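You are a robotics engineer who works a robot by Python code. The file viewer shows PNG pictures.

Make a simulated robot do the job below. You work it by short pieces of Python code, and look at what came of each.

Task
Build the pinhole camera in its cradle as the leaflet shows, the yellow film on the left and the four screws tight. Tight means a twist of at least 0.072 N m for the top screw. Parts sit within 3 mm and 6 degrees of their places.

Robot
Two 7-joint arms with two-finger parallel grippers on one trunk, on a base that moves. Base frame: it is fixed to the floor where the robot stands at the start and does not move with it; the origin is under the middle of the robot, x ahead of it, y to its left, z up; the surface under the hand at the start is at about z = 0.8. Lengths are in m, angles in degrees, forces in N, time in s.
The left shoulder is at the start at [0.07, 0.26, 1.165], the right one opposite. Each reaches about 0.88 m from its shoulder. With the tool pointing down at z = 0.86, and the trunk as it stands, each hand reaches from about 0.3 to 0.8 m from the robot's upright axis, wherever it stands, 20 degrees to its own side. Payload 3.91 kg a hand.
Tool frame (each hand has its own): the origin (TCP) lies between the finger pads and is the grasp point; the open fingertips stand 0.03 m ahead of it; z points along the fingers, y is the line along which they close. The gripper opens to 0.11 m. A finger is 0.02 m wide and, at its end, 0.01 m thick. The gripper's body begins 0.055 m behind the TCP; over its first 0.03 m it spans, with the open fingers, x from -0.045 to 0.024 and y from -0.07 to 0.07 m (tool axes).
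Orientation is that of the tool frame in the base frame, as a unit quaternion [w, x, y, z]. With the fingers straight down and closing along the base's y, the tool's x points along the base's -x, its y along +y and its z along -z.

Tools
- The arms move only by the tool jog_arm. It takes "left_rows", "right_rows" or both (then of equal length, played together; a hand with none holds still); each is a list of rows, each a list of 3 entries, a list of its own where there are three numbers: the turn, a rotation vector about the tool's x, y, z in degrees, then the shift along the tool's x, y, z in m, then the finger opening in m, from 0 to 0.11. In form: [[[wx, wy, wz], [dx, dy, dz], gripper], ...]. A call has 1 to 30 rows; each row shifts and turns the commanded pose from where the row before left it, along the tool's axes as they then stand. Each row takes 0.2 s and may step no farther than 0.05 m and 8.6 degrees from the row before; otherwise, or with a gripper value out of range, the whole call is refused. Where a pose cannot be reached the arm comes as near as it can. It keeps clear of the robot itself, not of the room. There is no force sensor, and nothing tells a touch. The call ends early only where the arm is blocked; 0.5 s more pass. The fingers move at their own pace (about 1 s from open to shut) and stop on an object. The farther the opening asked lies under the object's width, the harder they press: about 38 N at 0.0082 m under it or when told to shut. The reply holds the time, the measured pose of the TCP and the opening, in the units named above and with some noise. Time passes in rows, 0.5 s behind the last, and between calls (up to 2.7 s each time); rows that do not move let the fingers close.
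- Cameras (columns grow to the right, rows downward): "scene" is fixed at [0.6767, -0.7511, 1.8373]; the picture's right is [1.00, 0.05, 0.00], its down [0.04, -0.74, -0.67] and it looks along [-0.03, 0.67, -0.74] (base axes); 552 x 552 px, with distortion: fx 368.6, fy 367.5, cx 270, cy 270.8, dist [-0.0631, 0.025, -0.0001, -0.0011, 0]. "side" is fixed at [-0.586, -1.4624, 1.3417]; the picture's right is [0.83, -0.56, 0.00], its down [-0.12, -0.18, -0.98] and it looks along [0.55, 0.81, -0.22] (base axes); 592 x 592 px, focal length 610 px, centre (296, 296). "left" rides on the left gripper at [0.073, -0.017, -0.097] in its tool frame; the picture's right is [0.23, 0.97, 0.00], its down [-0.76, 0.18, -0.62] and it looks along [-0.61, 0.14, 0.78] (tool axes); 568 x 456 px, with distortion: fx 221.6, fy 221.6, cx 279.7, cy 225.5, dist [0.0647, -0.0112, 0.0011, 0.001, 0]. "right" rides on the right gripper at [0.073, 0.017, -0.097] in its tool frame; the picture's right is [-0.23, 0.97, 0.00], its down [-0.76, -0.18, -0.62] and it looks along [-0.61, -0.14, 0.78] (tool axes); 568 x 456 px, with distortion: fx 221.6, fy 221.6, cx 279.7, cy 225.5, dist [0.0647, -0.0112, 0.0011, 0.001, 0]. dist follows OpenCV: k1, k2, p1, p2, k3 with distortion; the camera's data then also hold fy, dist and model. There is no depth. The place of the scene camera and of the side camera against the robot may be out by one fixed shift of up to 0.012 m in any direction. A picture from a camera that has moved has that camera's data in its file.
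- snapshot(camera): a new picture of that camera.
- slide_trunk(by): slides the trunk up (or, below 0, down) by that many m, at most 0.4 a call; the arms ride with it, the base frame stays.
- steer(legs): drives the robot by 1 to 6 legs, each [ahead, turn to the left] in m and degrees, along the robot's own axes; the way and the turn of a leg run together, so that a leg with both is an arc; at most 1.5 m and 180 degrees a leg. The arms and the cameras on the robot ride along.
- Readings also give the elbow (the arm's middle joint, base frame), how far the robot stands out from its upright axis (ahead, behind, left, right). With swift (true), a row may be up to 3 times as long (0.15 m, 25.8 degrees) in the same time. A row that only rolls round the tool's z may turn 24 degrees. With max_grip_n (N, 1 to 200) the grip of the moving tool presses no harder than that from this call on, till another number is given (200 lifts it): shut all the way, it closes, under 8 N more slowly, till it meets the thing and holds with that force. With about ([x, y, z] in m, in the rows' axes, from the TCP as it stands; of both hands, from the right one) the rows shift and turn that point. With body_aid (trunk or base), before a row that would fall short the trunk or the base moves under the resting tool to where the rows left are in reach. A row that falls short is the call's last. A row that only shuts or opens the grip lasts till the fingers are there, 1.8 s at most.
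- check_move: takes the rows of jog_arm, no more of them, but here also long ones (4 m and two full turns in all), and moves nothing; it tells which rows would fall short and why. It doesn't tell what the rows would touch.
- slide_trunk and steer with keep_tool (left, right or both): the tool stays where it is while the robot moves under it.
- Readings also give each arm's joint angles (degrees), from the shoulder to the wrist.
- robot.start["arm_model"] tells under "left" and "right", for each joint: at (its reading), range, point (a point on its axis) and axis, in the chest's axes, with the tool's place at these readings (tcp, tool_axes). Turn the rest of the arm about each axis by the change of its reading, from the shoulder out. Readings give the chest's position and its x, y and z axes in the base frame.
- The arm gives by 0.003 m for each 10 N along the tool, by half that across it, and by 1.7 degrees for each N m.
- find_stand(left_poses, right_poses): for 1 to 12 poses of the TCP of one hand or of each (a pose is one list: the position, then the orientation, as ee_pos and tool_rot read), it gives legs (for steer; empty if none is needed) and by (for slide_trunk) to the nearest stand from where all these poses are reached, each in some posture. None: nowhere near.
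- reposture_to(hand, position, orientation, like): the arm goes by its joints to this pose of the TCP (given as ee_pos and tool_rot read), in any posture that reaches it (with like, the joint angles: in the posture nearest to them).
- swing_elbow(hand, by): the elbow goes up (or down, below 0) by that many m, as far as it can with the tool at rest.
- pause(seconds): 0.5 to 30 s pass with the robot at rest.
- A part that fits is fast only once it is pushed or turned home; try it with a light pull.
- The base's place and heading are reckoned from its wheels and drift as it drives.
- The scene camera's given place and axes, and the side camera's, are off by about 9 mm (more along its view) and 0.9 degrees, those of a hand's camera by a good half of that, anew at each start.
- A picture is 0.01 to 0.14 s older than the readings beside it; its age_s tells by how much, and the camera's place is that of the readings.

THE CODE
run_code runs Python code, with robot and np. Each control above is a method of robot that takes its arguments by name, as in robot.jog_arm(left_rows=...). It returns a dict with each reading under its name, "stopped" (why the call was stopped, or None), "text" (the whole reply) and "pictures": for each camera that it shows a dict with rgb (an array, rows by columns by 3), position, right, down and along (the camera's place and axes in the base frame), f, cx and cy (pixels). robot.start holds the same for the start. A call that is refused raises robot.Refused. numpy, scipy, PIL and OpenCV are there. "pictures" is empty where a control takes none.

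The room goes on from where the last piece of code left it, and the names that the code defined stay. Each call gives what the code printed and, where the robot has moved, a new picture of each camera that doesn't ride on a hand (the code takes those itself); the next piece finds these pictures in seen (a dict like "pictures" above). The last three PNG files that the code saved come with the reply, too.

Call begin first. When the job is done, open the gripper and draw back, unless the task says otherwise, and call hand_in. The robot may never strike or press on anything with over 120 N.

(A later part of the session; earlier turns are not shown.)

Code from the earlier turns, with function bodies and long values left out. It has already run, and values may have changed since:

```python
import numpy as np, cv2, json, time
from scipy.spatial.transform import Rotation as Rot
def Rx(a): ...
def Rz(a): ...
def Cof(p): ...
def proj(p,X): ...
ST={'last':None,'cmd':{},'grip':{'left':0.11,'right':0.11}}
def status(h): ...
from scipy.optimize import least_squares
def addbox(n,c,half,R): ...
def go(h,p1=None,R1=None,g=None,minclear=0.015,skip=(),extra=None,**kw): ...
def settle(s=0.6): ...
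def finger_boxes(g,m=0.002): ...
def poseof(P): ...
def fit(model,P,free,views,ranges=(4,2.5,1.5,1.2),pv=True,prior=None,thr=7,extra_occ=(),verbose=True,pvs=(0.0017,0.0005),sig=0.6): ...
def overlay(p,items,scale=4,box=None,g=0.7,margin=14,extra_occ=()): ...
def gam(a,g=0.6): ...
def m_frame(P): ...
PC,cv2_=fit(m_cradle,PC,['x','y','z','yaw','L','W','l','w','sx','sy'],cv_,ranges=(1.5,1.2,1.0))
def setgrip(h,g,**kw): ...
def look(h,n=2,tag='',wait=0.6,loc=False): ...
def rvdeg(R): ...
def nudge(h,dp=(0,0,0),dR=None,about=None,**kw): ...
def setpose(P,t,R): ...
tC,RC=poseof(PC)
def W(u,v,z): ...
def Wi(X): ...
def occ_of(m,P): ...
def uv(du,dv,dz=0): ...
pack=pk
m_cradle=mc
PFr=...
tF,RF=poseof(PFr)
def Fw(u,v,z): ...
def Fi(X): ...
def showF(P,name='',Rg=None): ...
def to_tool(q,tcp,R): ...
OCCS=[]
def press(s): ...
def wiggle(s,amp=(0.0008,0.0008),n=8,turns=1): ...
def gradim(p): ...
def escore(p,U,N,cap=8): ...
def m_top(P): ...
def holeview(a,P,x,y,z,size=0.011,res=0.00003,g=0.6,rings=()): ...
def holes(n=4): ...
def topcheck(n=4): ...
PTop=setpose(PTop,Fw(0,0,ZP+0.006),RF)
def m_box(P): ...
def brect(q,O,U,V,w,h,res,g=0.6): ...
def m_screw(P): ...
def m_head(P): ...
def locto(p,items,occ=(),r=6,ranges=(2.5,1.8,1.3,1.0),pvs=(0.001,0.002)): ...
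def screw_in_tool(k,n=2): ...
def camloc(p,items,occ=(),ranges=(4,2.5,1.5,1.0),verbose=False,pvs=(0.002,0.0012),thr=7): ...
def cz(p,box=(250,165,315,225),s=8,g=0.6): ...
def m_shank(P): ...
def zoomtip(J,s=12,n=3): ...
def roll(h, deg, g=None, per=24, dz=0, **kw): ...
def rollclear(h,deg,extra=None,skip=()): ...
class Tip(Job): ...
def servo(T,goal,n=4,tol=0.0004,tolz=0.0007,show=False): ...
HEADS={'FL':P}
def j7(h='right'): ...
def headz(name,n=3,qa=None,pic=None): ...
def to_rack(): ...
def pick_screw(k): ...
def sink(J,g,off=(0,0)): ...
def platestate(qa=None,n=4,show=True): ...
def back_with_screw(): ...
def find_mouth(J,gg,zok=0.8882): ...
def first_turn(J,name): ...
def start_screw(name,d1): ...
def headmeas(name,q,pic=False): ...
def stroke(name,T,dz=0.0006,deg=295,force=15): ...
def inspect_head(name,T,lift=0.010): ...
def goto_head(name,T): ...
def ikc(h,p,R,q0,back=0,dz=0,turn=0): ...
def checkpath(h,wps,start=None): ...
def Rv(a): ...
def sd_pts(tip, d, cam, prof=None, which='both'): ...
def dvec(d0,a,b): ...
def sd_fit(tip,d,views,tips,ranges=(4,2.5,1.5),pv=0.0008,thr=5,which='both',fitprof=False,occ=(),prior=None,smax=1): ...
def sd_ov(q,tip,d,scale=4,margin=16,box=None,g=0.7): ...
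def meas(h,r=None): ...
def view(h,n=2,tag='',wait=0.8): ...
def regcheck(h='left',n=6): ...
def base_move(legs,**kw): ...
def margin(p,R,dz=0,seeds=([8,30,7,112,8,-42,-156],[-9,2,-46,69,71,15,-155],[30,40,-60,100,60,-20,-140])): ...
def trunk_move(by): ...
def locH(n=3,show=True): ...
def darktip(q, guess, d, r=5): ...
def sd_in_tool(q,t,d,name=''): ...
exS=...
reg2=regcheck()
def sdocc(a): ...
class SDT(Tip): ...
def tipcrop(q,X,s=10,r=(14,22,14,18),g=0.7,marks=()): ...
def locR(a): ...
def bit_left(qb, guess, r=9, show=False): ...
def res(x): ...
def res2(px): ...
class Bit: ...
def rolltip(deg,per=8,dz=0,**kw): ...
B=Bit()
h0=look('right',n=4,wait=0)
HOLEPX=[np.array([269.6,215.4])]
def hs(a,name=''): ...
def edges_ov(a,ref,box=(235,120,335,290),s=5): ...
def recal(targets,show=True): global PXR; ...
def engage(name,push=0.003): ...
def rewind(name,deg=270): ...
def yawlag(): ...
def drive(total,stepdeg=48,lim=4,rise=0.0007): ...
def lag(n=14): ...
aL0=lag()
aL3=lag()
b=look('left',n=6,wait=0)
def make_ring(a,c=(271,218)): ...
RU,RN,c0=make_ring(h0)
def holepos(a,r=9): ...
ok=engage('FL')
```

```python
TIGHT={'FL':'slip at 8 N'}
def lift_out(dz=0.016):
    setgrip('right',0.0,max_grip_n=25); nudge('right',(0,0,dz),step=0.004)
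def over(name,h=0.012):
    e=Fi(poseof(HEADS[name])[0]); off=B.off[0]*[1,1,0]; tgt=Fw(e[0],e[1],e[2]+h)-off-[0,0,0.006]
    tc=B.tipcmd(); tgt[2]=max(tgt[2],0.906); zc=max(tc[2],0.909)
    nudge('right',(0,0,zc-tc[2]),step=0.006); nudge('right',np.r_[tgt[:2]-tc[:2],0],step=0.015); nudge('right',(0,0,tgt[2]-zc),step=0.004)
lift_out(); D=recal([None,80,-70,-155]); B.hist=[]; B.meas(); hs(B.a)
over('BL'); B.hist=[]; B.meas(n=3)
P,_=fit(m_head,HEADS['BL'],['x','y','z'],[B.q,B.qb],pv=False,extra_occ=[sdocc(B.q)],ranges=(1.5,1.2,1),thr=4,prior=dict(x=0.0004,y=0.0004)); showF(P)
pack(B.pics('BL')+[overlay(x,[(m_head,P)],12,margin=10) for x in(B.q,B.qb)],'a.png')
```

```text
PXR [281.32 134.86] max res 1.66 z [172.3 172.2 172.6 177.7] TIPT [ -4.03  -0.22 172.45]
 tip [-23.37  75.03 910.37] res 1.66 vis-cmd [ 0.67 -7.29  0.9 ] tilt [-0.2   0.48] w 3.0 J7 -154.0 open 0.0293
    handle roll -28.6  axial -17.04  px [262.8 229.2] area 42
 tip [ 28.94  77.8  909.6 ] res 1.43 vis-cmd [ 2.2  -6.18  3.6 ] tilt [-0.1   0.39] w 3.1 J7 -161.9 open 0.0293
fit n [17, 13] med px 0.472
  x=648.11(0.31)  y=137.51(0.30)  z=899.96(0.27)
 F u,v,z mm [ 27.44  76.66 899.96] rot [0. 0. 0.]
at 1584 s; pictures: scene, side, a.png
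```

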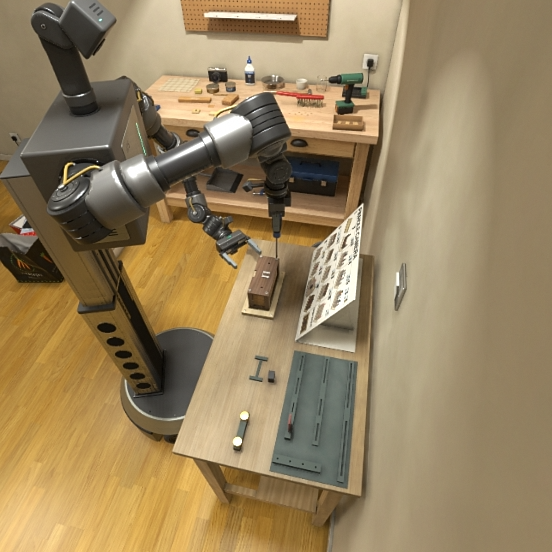

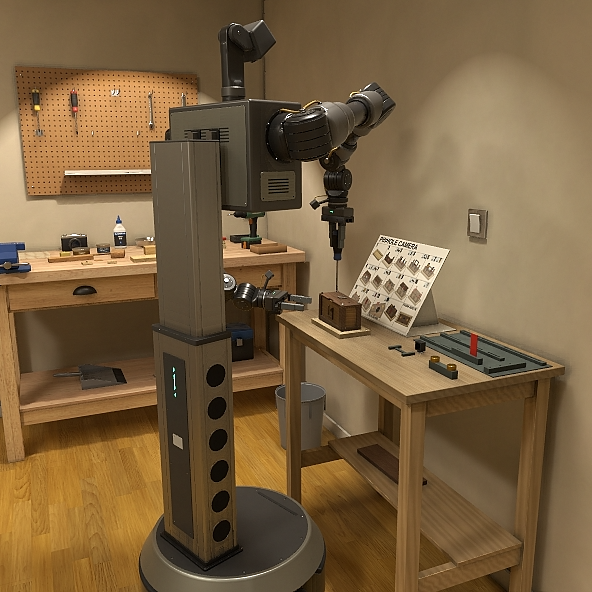

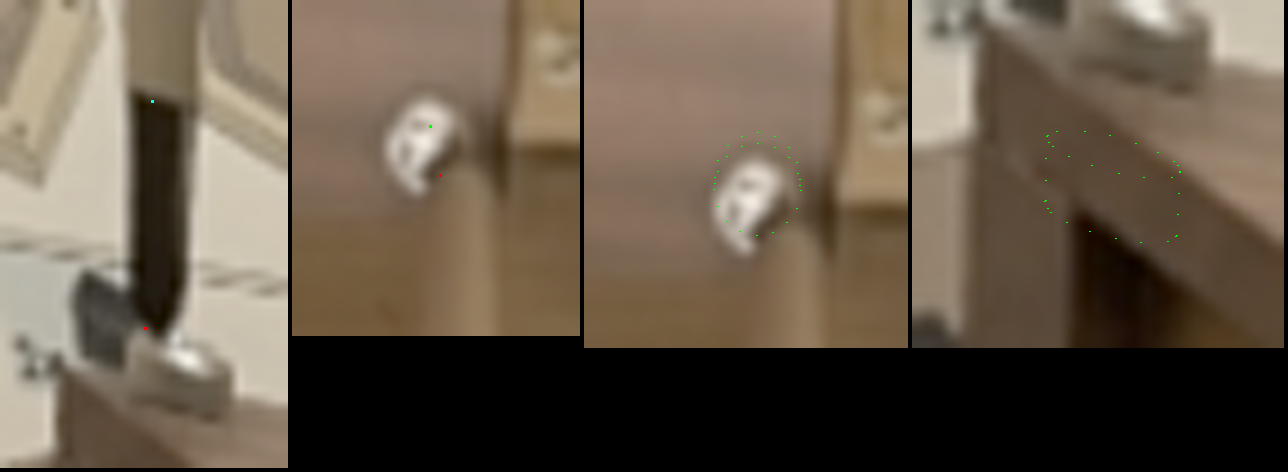

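```python
b0=look('left',n=3,wait=0); a0=look('right',n=3,wait=0)
nudge('right',(0,0,0.02),step=0.005)
b=look('left',n=4); a=look('right',n=4,wait=0)
pack([cv2.resize(gam(b0['rgb'])[40:260,170:410],None,fx=3,fy=3,interpolation=cv2.INTER_CUBIC),cv2.resize(gam(reg2[2]['rgb'])[40:260,170:410],None,fx=3,fy=3,interpolation=cv2.INTER_CUBIC),cz(a,(130,60,360,290),3,0.6),cz(D[0][0],(170,60,400,290),3,0.6)],'a.png')
pack([cv2.resize(gam(x[1]['rgb'])[40:260,170:410],None,fx=3,fy=3,interpolation=cv2.INTER_CUBIC) for x in D],'b.png')
```

```text
at 1585 s; pictures: scene, side, a.png, b.png
```

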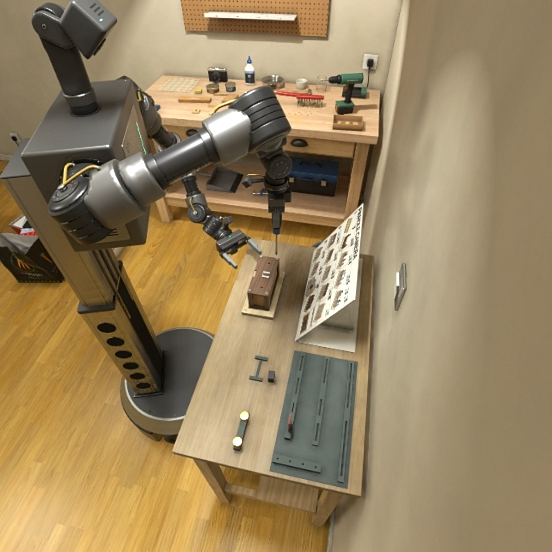

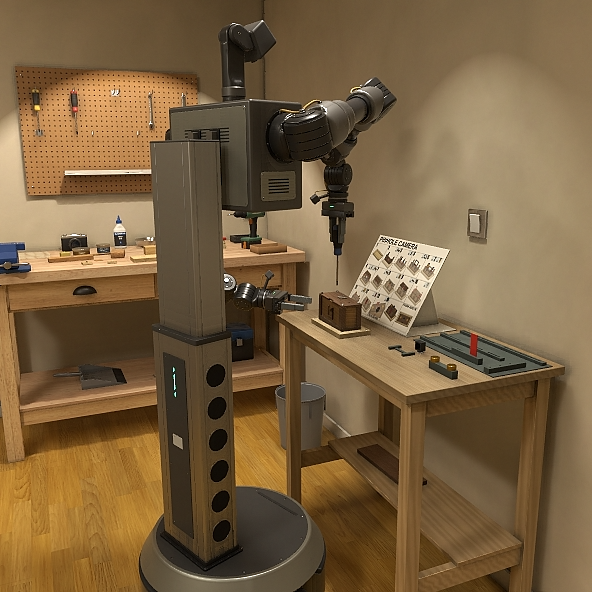

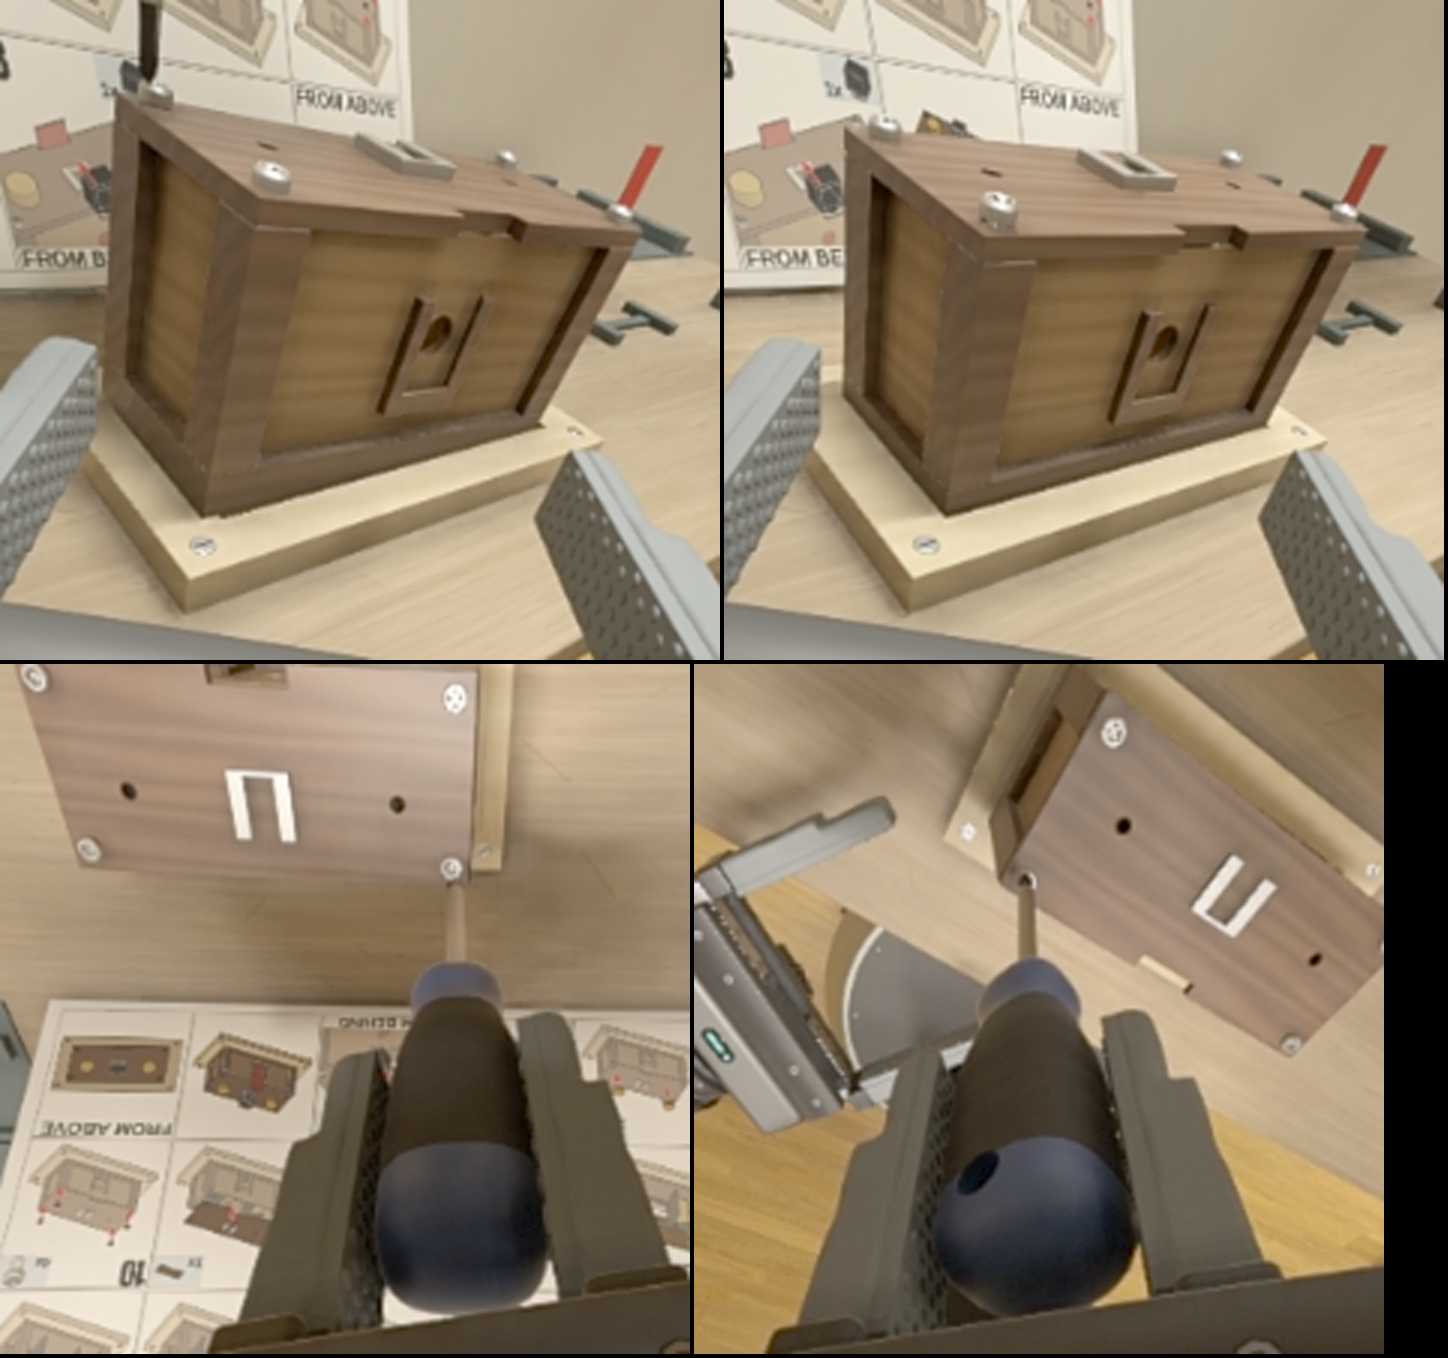

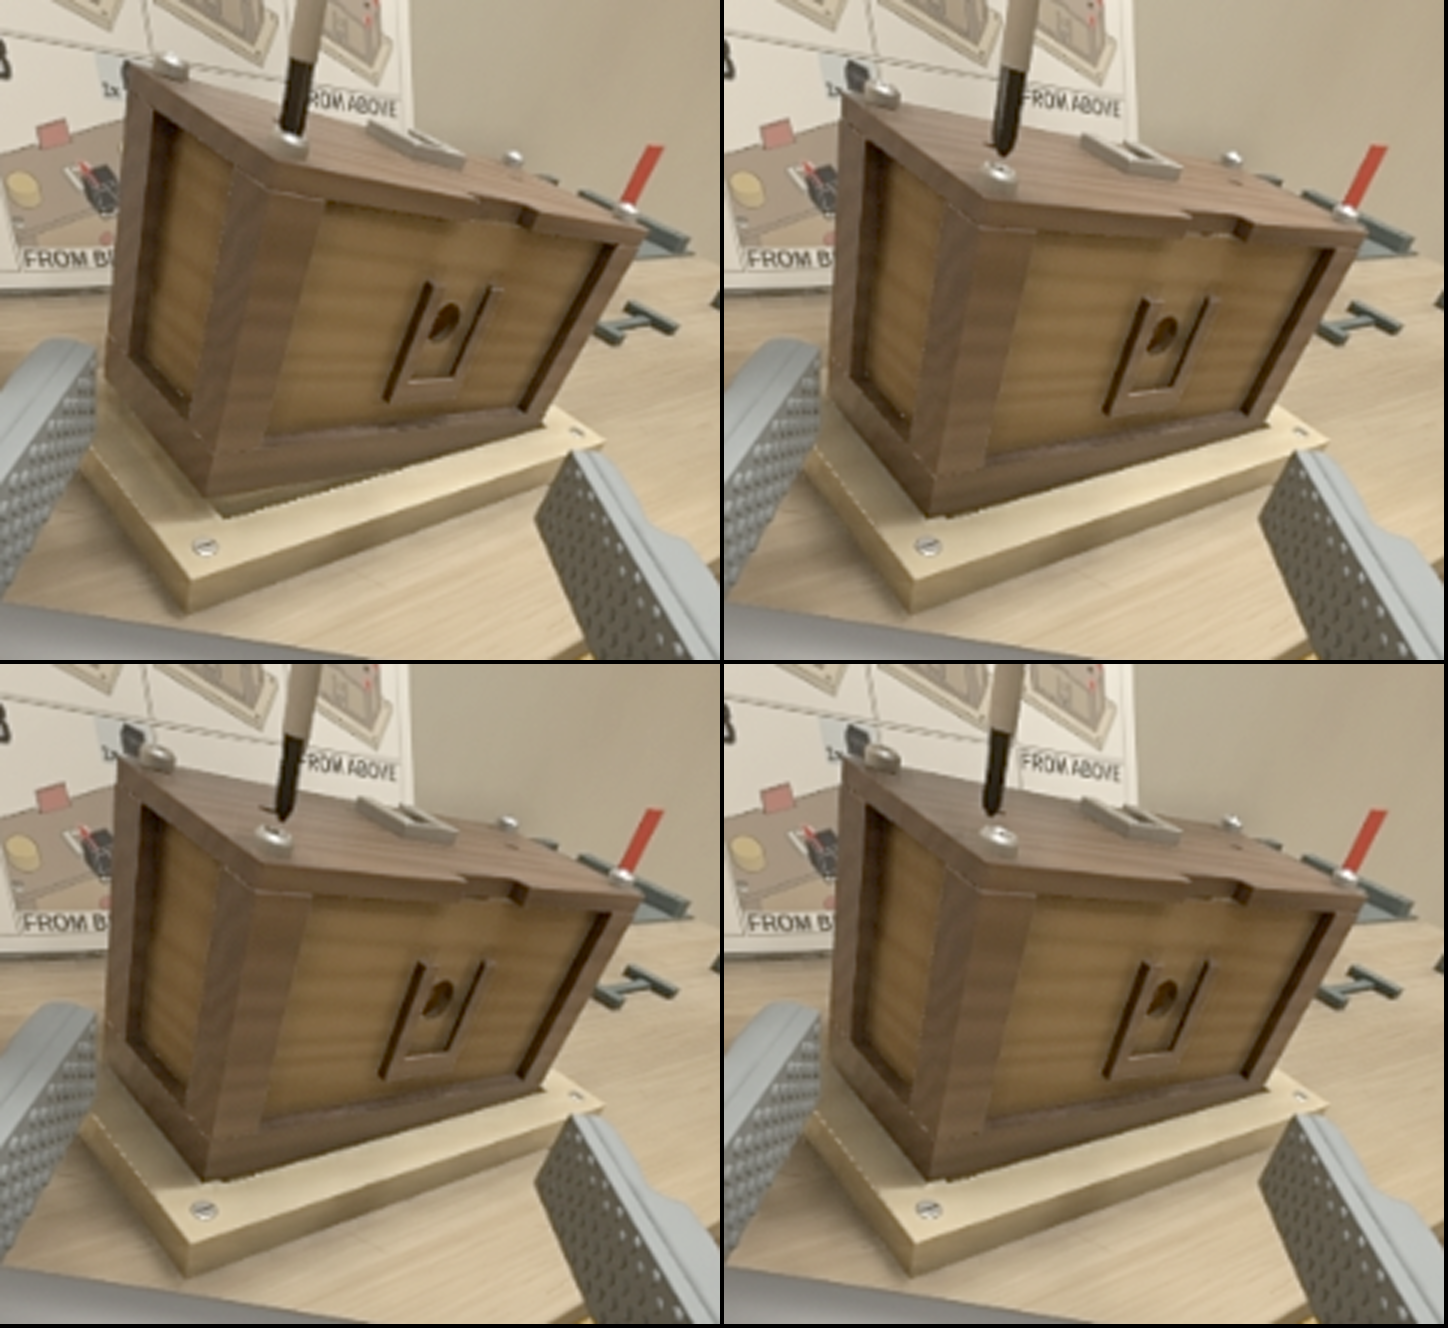

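```python
MISHAP=['bit stuck in the tight FL screw, lifted the left end of the body ~16 mm; it came down on the cradle rim; handle slipped ~65 deg more at 25 N']
_E=[];_B=[]
tF0,RF0=poseof(PFr)
def _add(m,P,edges=True):
    e,b=m(P); t,R=poseof(P); t=RF0.T@(t-tF0); R=RF0.T@R
    if edges: _E.extend([(R@x[0]+t,R@x[1]+t)+tuple(x[2:]) for x in e])
    for x in b:
        if len(x)==2: a_,c_=R@x[0]+t,R@x[1]+t; _B.append((np.minimum(a_,c_),np.maximum(a_,c_)))
PFn=dict(PFr); PFn['slots']=0
_add(m_top,PTop); _add(m_frame,PFn)
for m_,P_ in OCCS:
    if m_.__name__=='m_plate': _add(m_,P_,False)
def m_body(P): return _E,_B
PBody0=dict(x=tF0[0],y=tF0[1],z=tF0[2],yaw=PFr['yaw'],rx=0,ry=0)
Pg=setpose(PBody0,tF0+RF0@[0,0.002,0.0039],RF0@Rx(2.65))
def bodypose(views,Pg,occs,verbose=True):
    qs=[]
    for v,oc in zip(views,occs):
        q=locto(v,[(m_cradle,PC)],[occ_of(m_body,Pg)]+oc,r=8,pvs=(0.003,0.004)); qs.append(q)
    P,_=fit(m_body,Pg,['x','y','z','yaw','rx','ry'],qs,pv=False,ranges=(5,3,2,1.5,1),extra_occ=sum(occs,[]),verbose=verbose)
    t,R=poseof(P); print('body vs cradle',(Wi(t)*1000).round(2),'rot',(rvdeg(R@RC.T)@RC).round(2))
    for n_,c_ in dict(FL=(-1,1),BL=(1,1),FR=(-1,-1),BR=(1,-1)).items(): print('  ',n_,(Wi(t+R@[c_[0]*PFr['W']/2,c_[1]*PFr['L']/2,0])*1000).round(1),end='')
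    print(); return P,qs
print({k:round(float(v),4) for k,v in PC.items()})
go('right',ST['cmd']['right'][0]+[0,0,0.02],quiet=True,minclear=-1)
go('right',ST['cmd']['right'][0]+uv(-0.02,-0.16,0),quiet=True,extra=exS,minclear=0.008,step=0.02)
a=look('right',n=4); b=look('left',n=4,wait=0)
Pb,qs=bodypose([b,a],Pg,[[],[sdocc(a)]])
pack([overlay(q,[(m_body,Pb),(m_cradle,PC)],4) for q in qs],'a.png')
```

```text
{'x': 0.6075, 'y': 0.0665, 'z': 0.8114, 'yaw': -10.1979, 'L': 0.2129, 'W': 0.1114, 'l': 0.1703, 'w': 0.0751, 'd': 0.008, 'H': 0.014, 'sx': 0.046, 'sy': 0.0967, 'floor': 0.0, 'rx': 0.0, 'ry': 0.0}
fit n [800, 528] med px 0.249
  x=608.91(0.07)  y=72.76(0.08)  z=807.25(0.04)  yaw=-10.65(0.04)  rx=2.71(0.03)  ry=0.19(0.05)
body vs cradle [  0.32   6.42 807.25] rot [ 2.71  0.18 -0.45]
   FL [-35.4  90.7 811.3]   BL [ 37.3  90.2 811.1]   FR [-36.7 -77.3 803.4]   BR [ 36.  -77.9 803.2]
at 1589 s; pictures: scene, side, a.png
```

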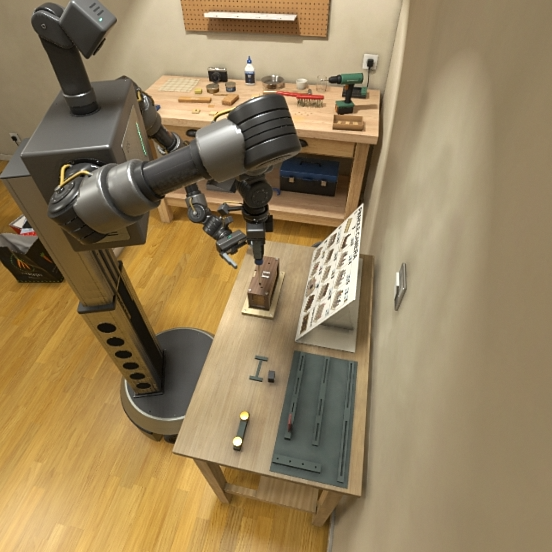

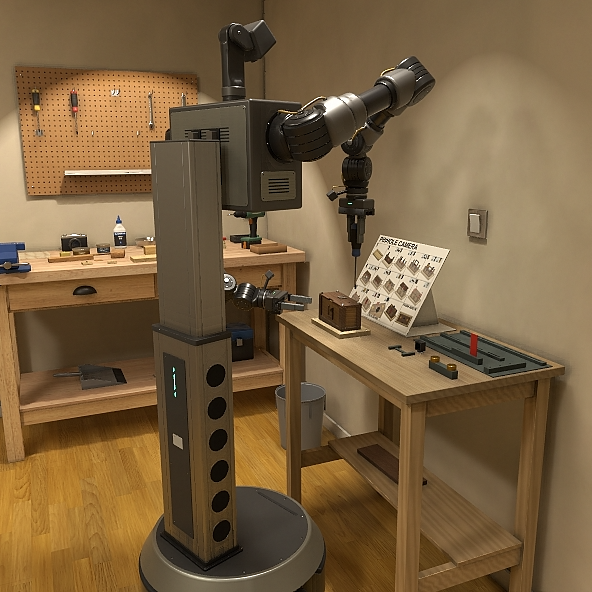

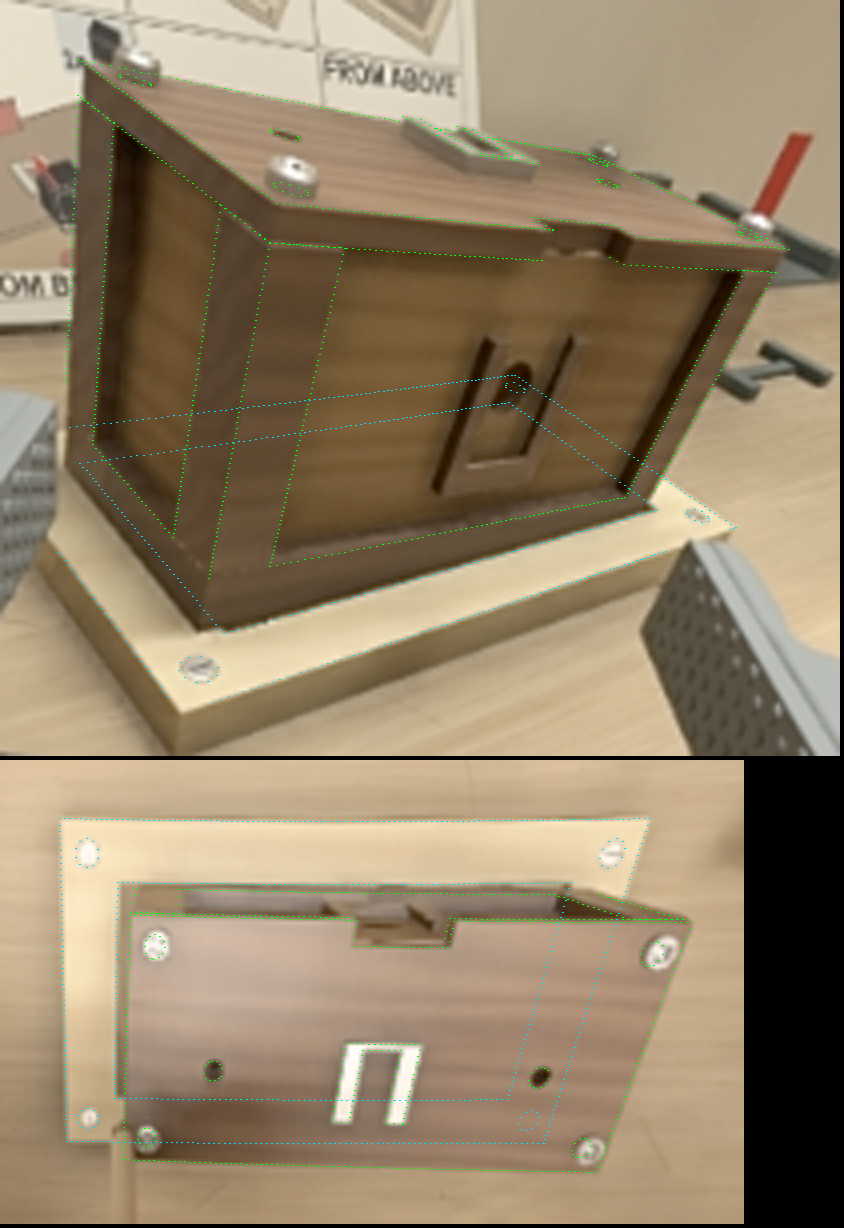

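```python
addbox('frame',Fw(0,0.003,0.853),(0.037,0.09,0.056),RF)
zt=RC@np.array([0,-np.cos(np.radians(22)),-np.sin(np.radians(22))]); xt=RC@np.array([0,-np.sin(np.radians(22)),np.cos(np.radians(22))]); RL=np.c_[xt,np.cross(zt,xt),zt]
print(RL.T@RC, rvdeg(RL@ST['cmd']['left'][1].T)@RC)
pL=W(0.0008,0.086,0.872); pL0=pL-zt*0.06
mid=W(-0.085,0.16,0.90); Rm=Rot.from_rotvec(0.5*Rot.from_matrix(RL@ST['cmd']['left'][1].T).as_rotvec()).as_matrix()@ST['cmd']['left'][1]
print(checkpath('left',[(mid,Rm),(pL0,RL),(pL,RL)]))
go('left',mid,Rm,g=0.105,quiet=True,step=0.025,minclear=0.01); go('left',pL0,RL,quiet=True,step=0.025,minclear=0.01); status('left')
def locbody(h,Pb,extra=(),n=3):
    v=look(h,n=n); q=locto(v,[(m_body,Pb)],list(extra),r=8,pvs=(0.003,0.004)); print(h,'tcp W',(Wi(q['tcp'])*1000).round(1),'vis-cmd',((q['tcp']-ST['cmd'][h][0])@RC*1000).round(1),'rot',(rvdeg(q['R']@ST['cmd'][h][1].T)@RC).round(2),round(q['score'],2)); return q
ql=locbody('left',Pb); a=look('right',wait=0)
pack([gam(ql['rgb']),gam(a['rgb']),overlay(ql,[(m_body,Pb),(m_cradle,PC)],3)],'a.png')
```

```text
[[-0.     -0.3746  0.9272]
 [-1.     -0.     -0.    ]
 [ 0.     -0.9272 -0.3746]] [ 16.7433   8.1662 -51.5596]
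every row is in reach
left t 1592.6 pos [0.6324 0.2049 0.8949] err mm [-0.9 -0.9  0.4] rot err [ 0.12 -0.02  0.02] open 0.1051 J [59.5, 20.5, -118.7, 54.3, -6.1, 58.4, -140.6] stop None
left tcp W [  2.1 141.7 890.9] vis-cmd [ 1.3  0.1 -3.6] rot [ 0.04  0.15 -0.05] 0.64
at 1593 s; pictures: scene, side, a.png
```

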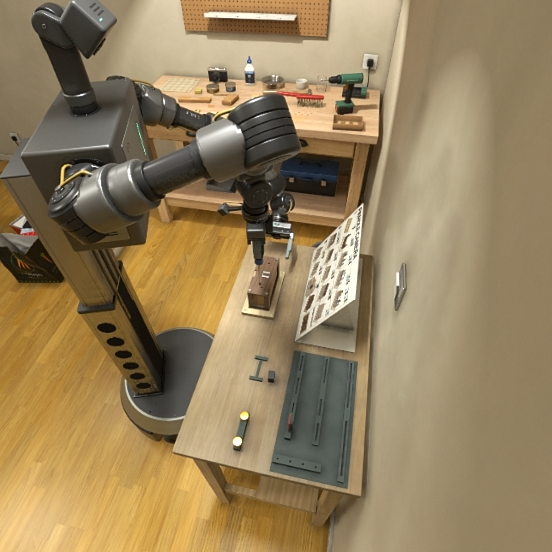

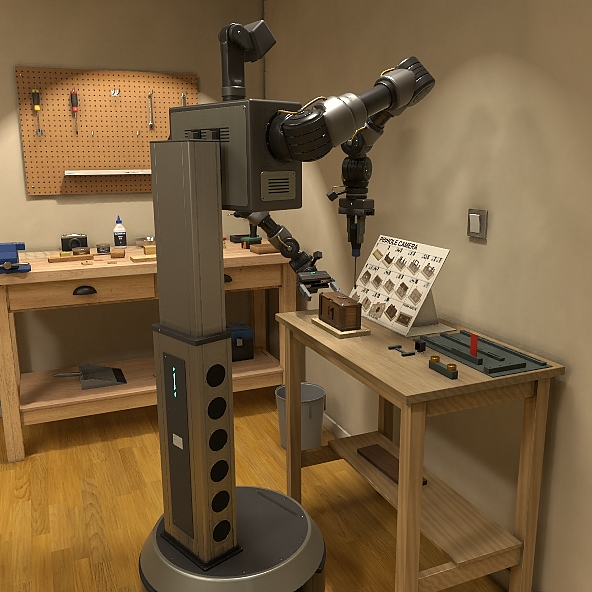

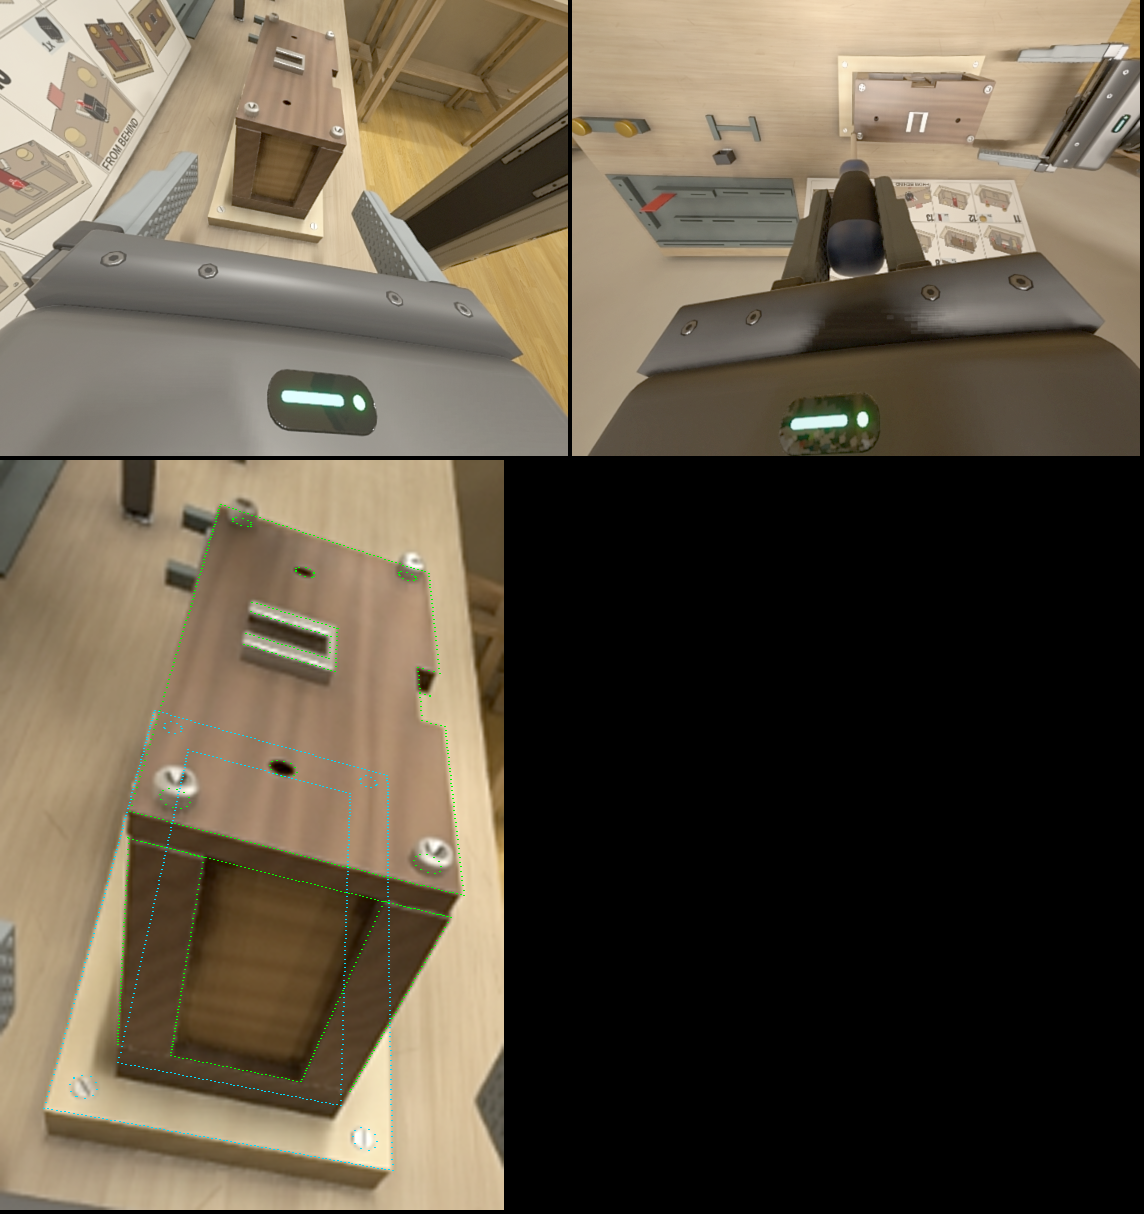

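```python
goalL=W(0.0011,0.092,0.869)
nudge('left',goalL-zt*0.012-ql['tcp'],step=0.015); ql=locbody('left',Pb)
nudge('left',goalL-ql['tcp'],step=0.006); ql=locbody('left',Pb)
if abs((Wi(ql['tcp'])-Wi(goalL))[0])>0.0005: nudge('left',(goalL-ql['tcp'])*0.8,step=0.003); ql=locbody('left',Pb)
setgrip('left',0.08); o=setgrip('left',0.0,max_grip_n=14); print(o)
def bodyR(Pg,n=3):
    a=look('right',n=n); pl,Rl=ST['cmd']['left']; lo=(pl+OFFL,Rl,finger_boxes(ST['last']['left_opening'],0.004))
    q=locto(a,[(m_cradle,PC)],[occ_of(m_body,Pg),sdocc(a),lo],r=8,pvs=(0.001,0.002))
    P,_=fit(m_body,Pg,['x','y','z','yaw','rx','ry'],[q],pv=False,ranges=(4,3,2,1.5,1),extra_occ=[sdocc(a),lo],verbose=False,prior=dict(z=0.001,rx=0.5,ry=0.3))
    t,R=poseof(P); print('body',(Wi(t)*1000).round(2),'rot',(rvdeg(R@RC.T)@RC).round(2),'left bottom edge',(Wi(t+R@[0,PFr['L']/2,0])*1000).round(1),'right',(Wi(t+R@[0,-PFr['L']/2,0])*1000).round(1)); return P,q
OFFL=ql['tcp']-ST['cmd']['left'][0]
Pb1,q=bodyR(Pb); b=look('left',wait=0)
pack([gam(b['rgb']),overlay(q,[(m_body,Pb1),(m_cradle,PC)],4,margin=40)],'a.png')
```

```text
left tcp W [  2.1 101.9 871.9] vis-cmd [ 2.3 -1.2 -5.2] rot [ 0.03  0.19 -0.11] 0.64
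left tcp W [  1.4  92.4 868.9] vis-cmd [ 2.6 -0.7 -5.2] rot [-0.04  0.15 -0.06] 0.62
0.0721
body [ -1.75   7.19 808.43] rot [ 2.94  1.27 -0.29] left bottom edge [ -1.3  91.2 812.7] right [ -2.2 -76.8 804.1]
at 1599 s; pictures: scene, side, a.png
```

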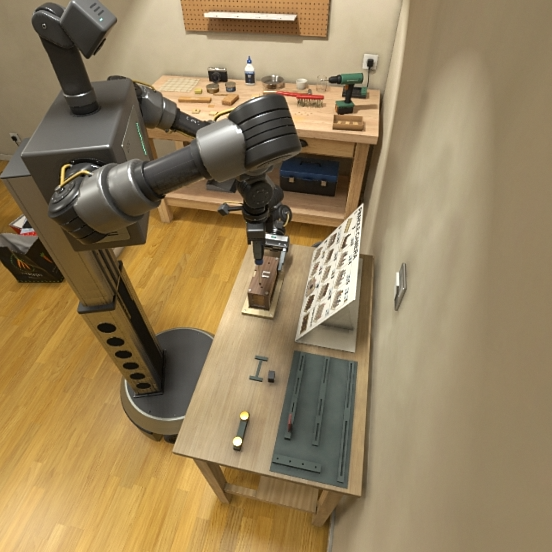

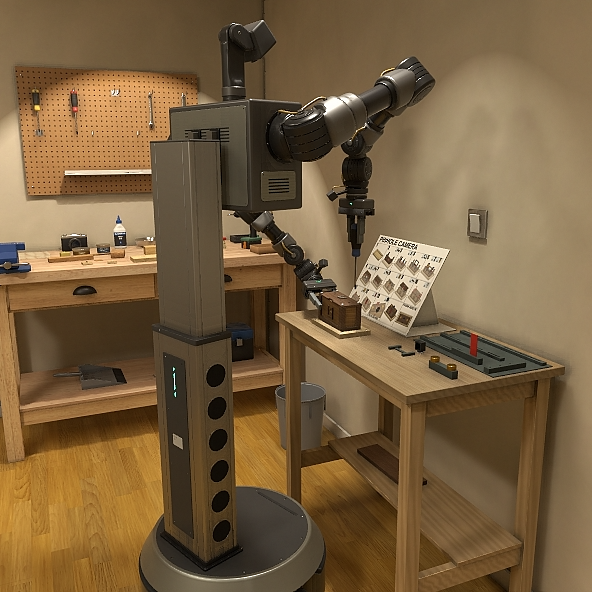

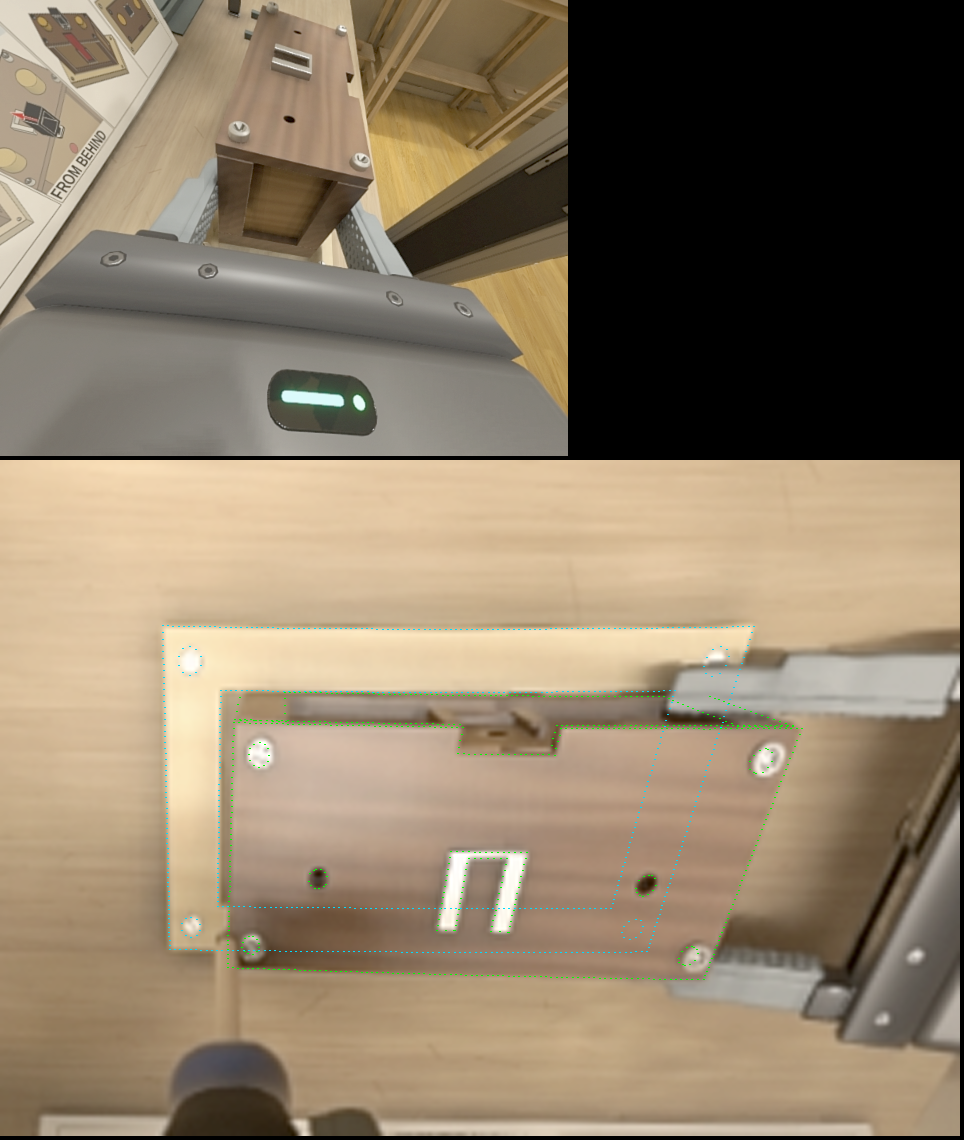

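```python
def bodyR(Pg,n=3,rx=None):
    a=look('right',n=n); pl,Rl=ST['cmd']['left']; lo=(pl+OFFL,Rl,finger_boxes(ST['last']['left_opening'],0.004))
    q=locto(a,[(m_cradle,PC)],[occ_of(m_body,Pg),sdocc(a),lo],r=8,pvs=(0.001,0.002))
    def mk(x):   # right bottom edge on the pocket's floor
        R=RC@Rz(x[2])@Rx(x[3]); return setpose(Pg,W(x[0],x[1],0.8035)+R@[0,PFr['L']/2,0],R)
    Q=dict(x=0,y=0,z=0,yaw=0)
    P,_=fit(m_body,Pg,['x','y','z','yaw','rx'],[q],pv=False,ranges=(4,3,2,1.5,1),extra_occ=[sdocc(a),lo],verbose=False,prior=dict(z=0.0005,rx=0.3))
    t,R=poseof(P); print('body',(Wi(t)*1000).round(2),'rot',(rvdeg(R@RC.T)@RC).round(2),'left bottom edge',(Wi(t+R@[0,PFr['L']/2,0])*1000).round(1),'right',(Wi(t+R@[0,-PFr['L']/2,0])*1000).round(1)); return P,q
Pb1,q=bodyR(Pb)
nudge('left',uv(-0.0005,-0.0070,0.0008),step=0.002)
t,R=poseof(Pb); Pb2,q=bodyR(setpose(Pb,t+uv(-0.0005,-0.0068,0.0002),R))
pack([overlay(q,[(m_body,Pb2),(m_cradle,PC)],4,margin=20)],'a.png')
```

```text
body [  0.17   7.59 807.69] rot [ 3.05  0.18 -0.34] left bottom edge [  0.7  91.6 812.2] right [ -0.3 -76.4 803.2]
body [  0.11   0.27 808.68] rot [ 3.18  0.18 -0.33] left bottom edge [  0.6  84.3 813.3] right [ -0.4 -83.7 804. ]
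at 1602 s; pictures: scene, side, a.png
```

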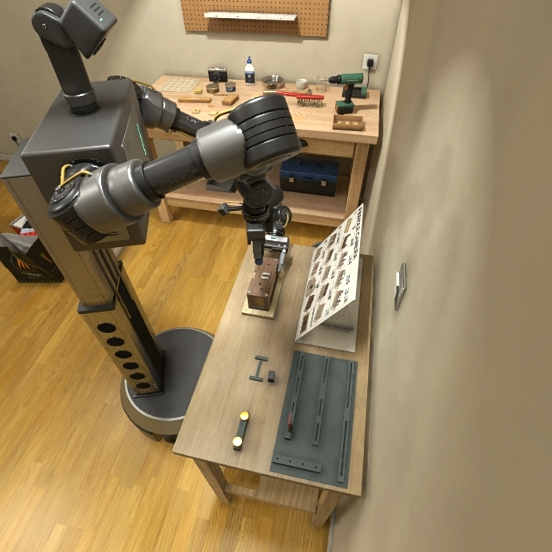

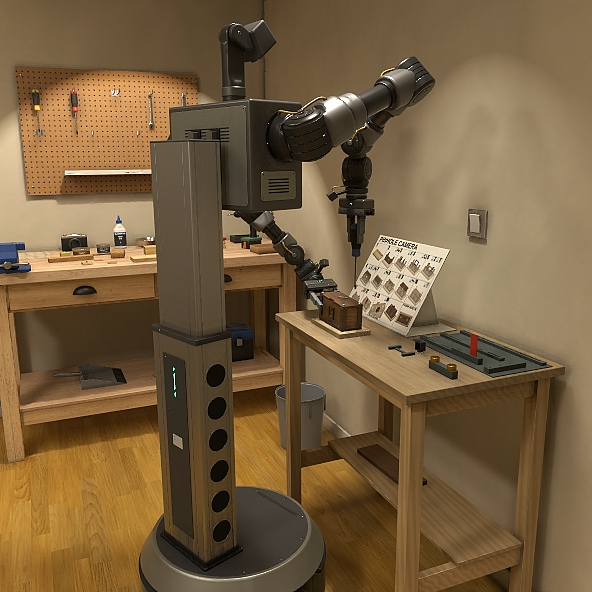

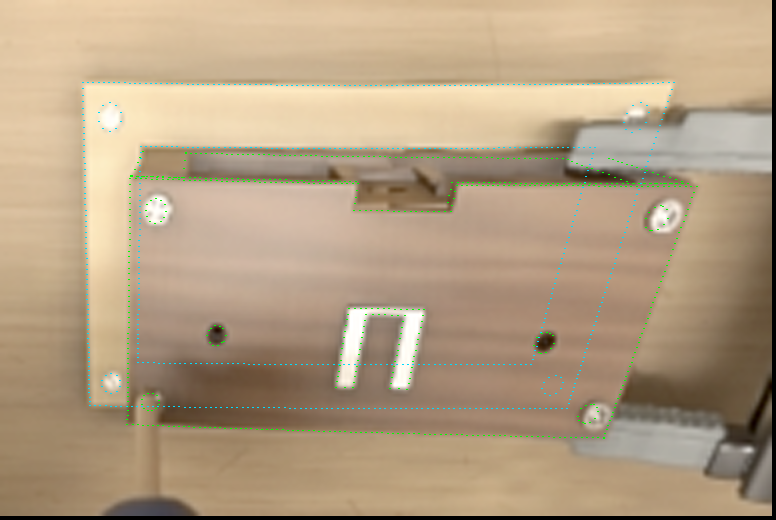

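```python
piv=W(0,-0.0845,0.8037)-OFFL
def tiltdown(Pg,deg):
    dR=Rot.from_rotvec(RC[:,0]*-deg,degrees=True).as_matrix(); nudge('left',(0,0,0),dR,about=piv,step=0.0015)
    t,R=poseof(Pg); pv=piv+OFFL; return bodyR(setpose(Pg,pv+dR@(t-pv),dR@R))
Pb3,q=tiltdown(Pb2,1.4); status('left')
if (rvdeg(poseof(Pb3)[1]@RC.T)@RC)[0]<2.3:
    Pb4,q=tiltdown(Pb3,1.7); status('left')
b=look('left',wait=0)
pack([gam(b['rgb']),overlay(q,[(m_cradle,PC)],4,margin=20)],'a.png')
```

```text
body [ -0.2    0.87 807.45] rot [ 2.39  0.18 -0.07] left bottom edge [ -0.1  84.9 811. ] right [ -0.3 -83.2 804. ]
left t 1603.4 pos [0.6209 0.1528 0.8728] err mm [-0.4 -0.4  2. ] rot err [-0.08 -0.06 -0.01] open 0.0721 J [55.4, 15.3, -117.4, 51.0, -4.5, 56.4, -140.1] stop None
at 1603 s; pictures: scene, side, a.png
```

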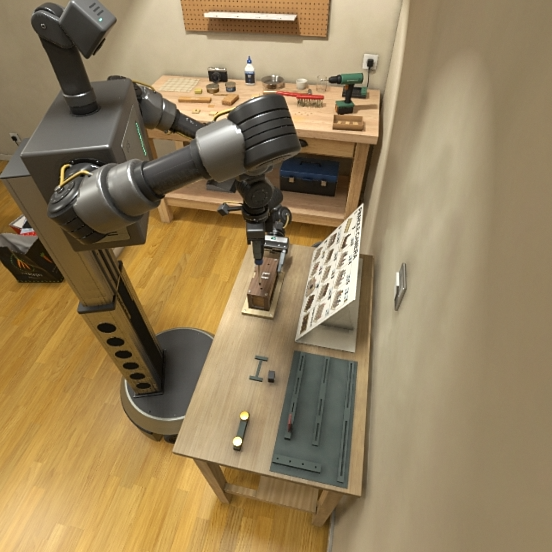

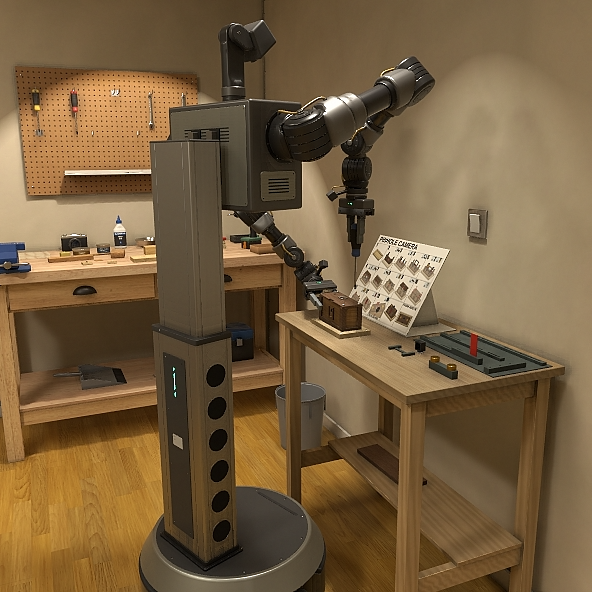

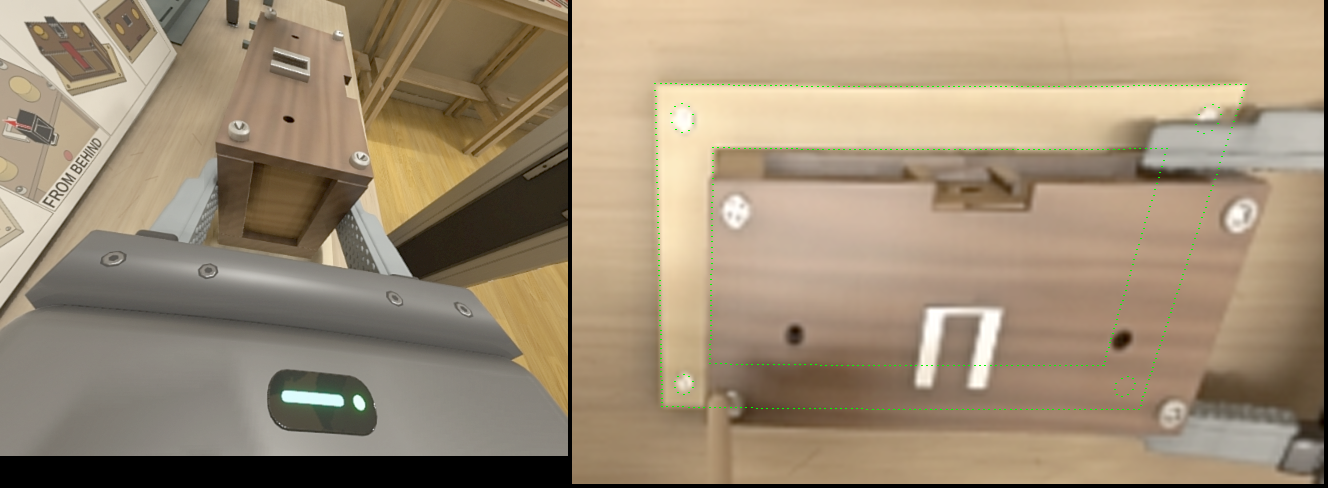

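```python
nudge('left',uv(0,-0.0012,0),step=0.001); Pb3,q=bodyR(Pb3); status('left')
class _L: h='left'
if (rvdeg(poseof(Pb3)[1]@RC.T)@RC)[0]>2.1:
    wiggle(_L,(0.001,0.0006)); Pb3,q=bodyR(Pb3); status('left')
```

```text
body [  0.     0.9  808.05] rot [ 2.65  0.18 -0.03] left bottom edge [  0.   85.  811.9] right [ -0.  -83.1 804.2]
left t 1604.6 pos [0.621  0.1525 0.8728] err mm [-0.1  0.5  2. ] rot err [-0.08 -0.06 -0.01] open 0.0721 J [55.4, 15.3, -117.4, 51.1, -4.5, 56.3, -140.1] stop None
body [ -0.05   0.61 808.22] rot [ 2.73  0.18 -0.  ] left bottom edge [ -0.   84.7 812.2] right [ -0.1 -83.4 804.2]
left t 1607.0 pos [0.6215 0.151  0.872 ] err mm [ 0.4 -1.   1.2] rot err [-0.13 -0.1  -0.09] open 0.0721 J [55.3, 15.2, -117.4, 50.9, -4.4, 56.5, -140.0] stop None
at 1607 s; pictures: scene, side
```

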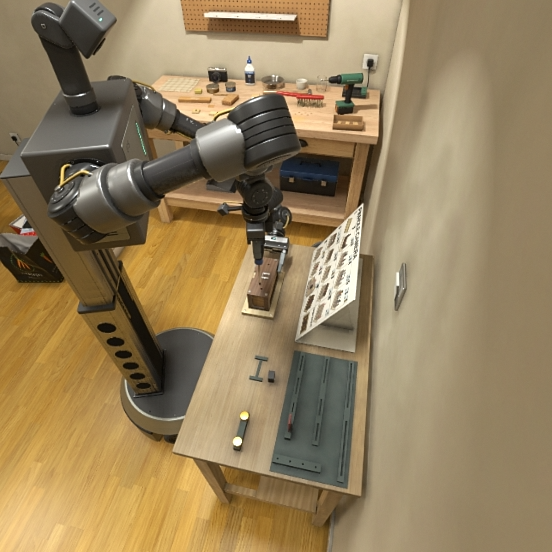

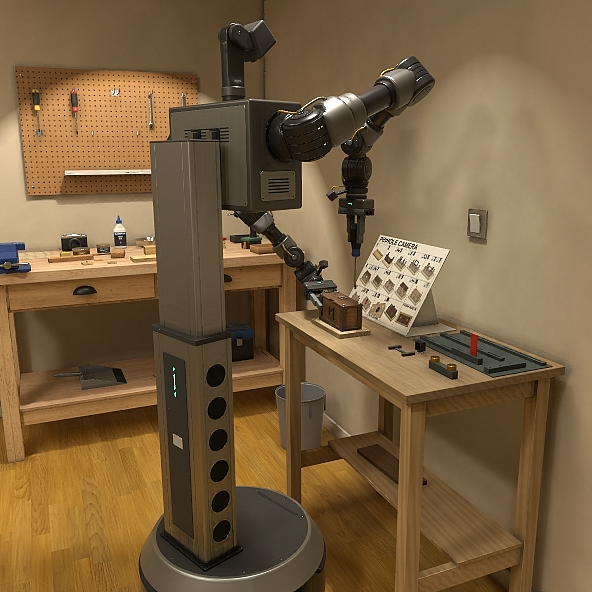

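```python
b=look('left',n=6); a=look('right',n=6,wait=0)
pack([cz(b,(190,200,350,280),8,0.5),cz(a,(255,45,335,145),8,0.6),cz(a,(370,45,450,145),8,0.6)],'a.png')
```

```text
at 1608 s; pictures: scene, side, a.png
```

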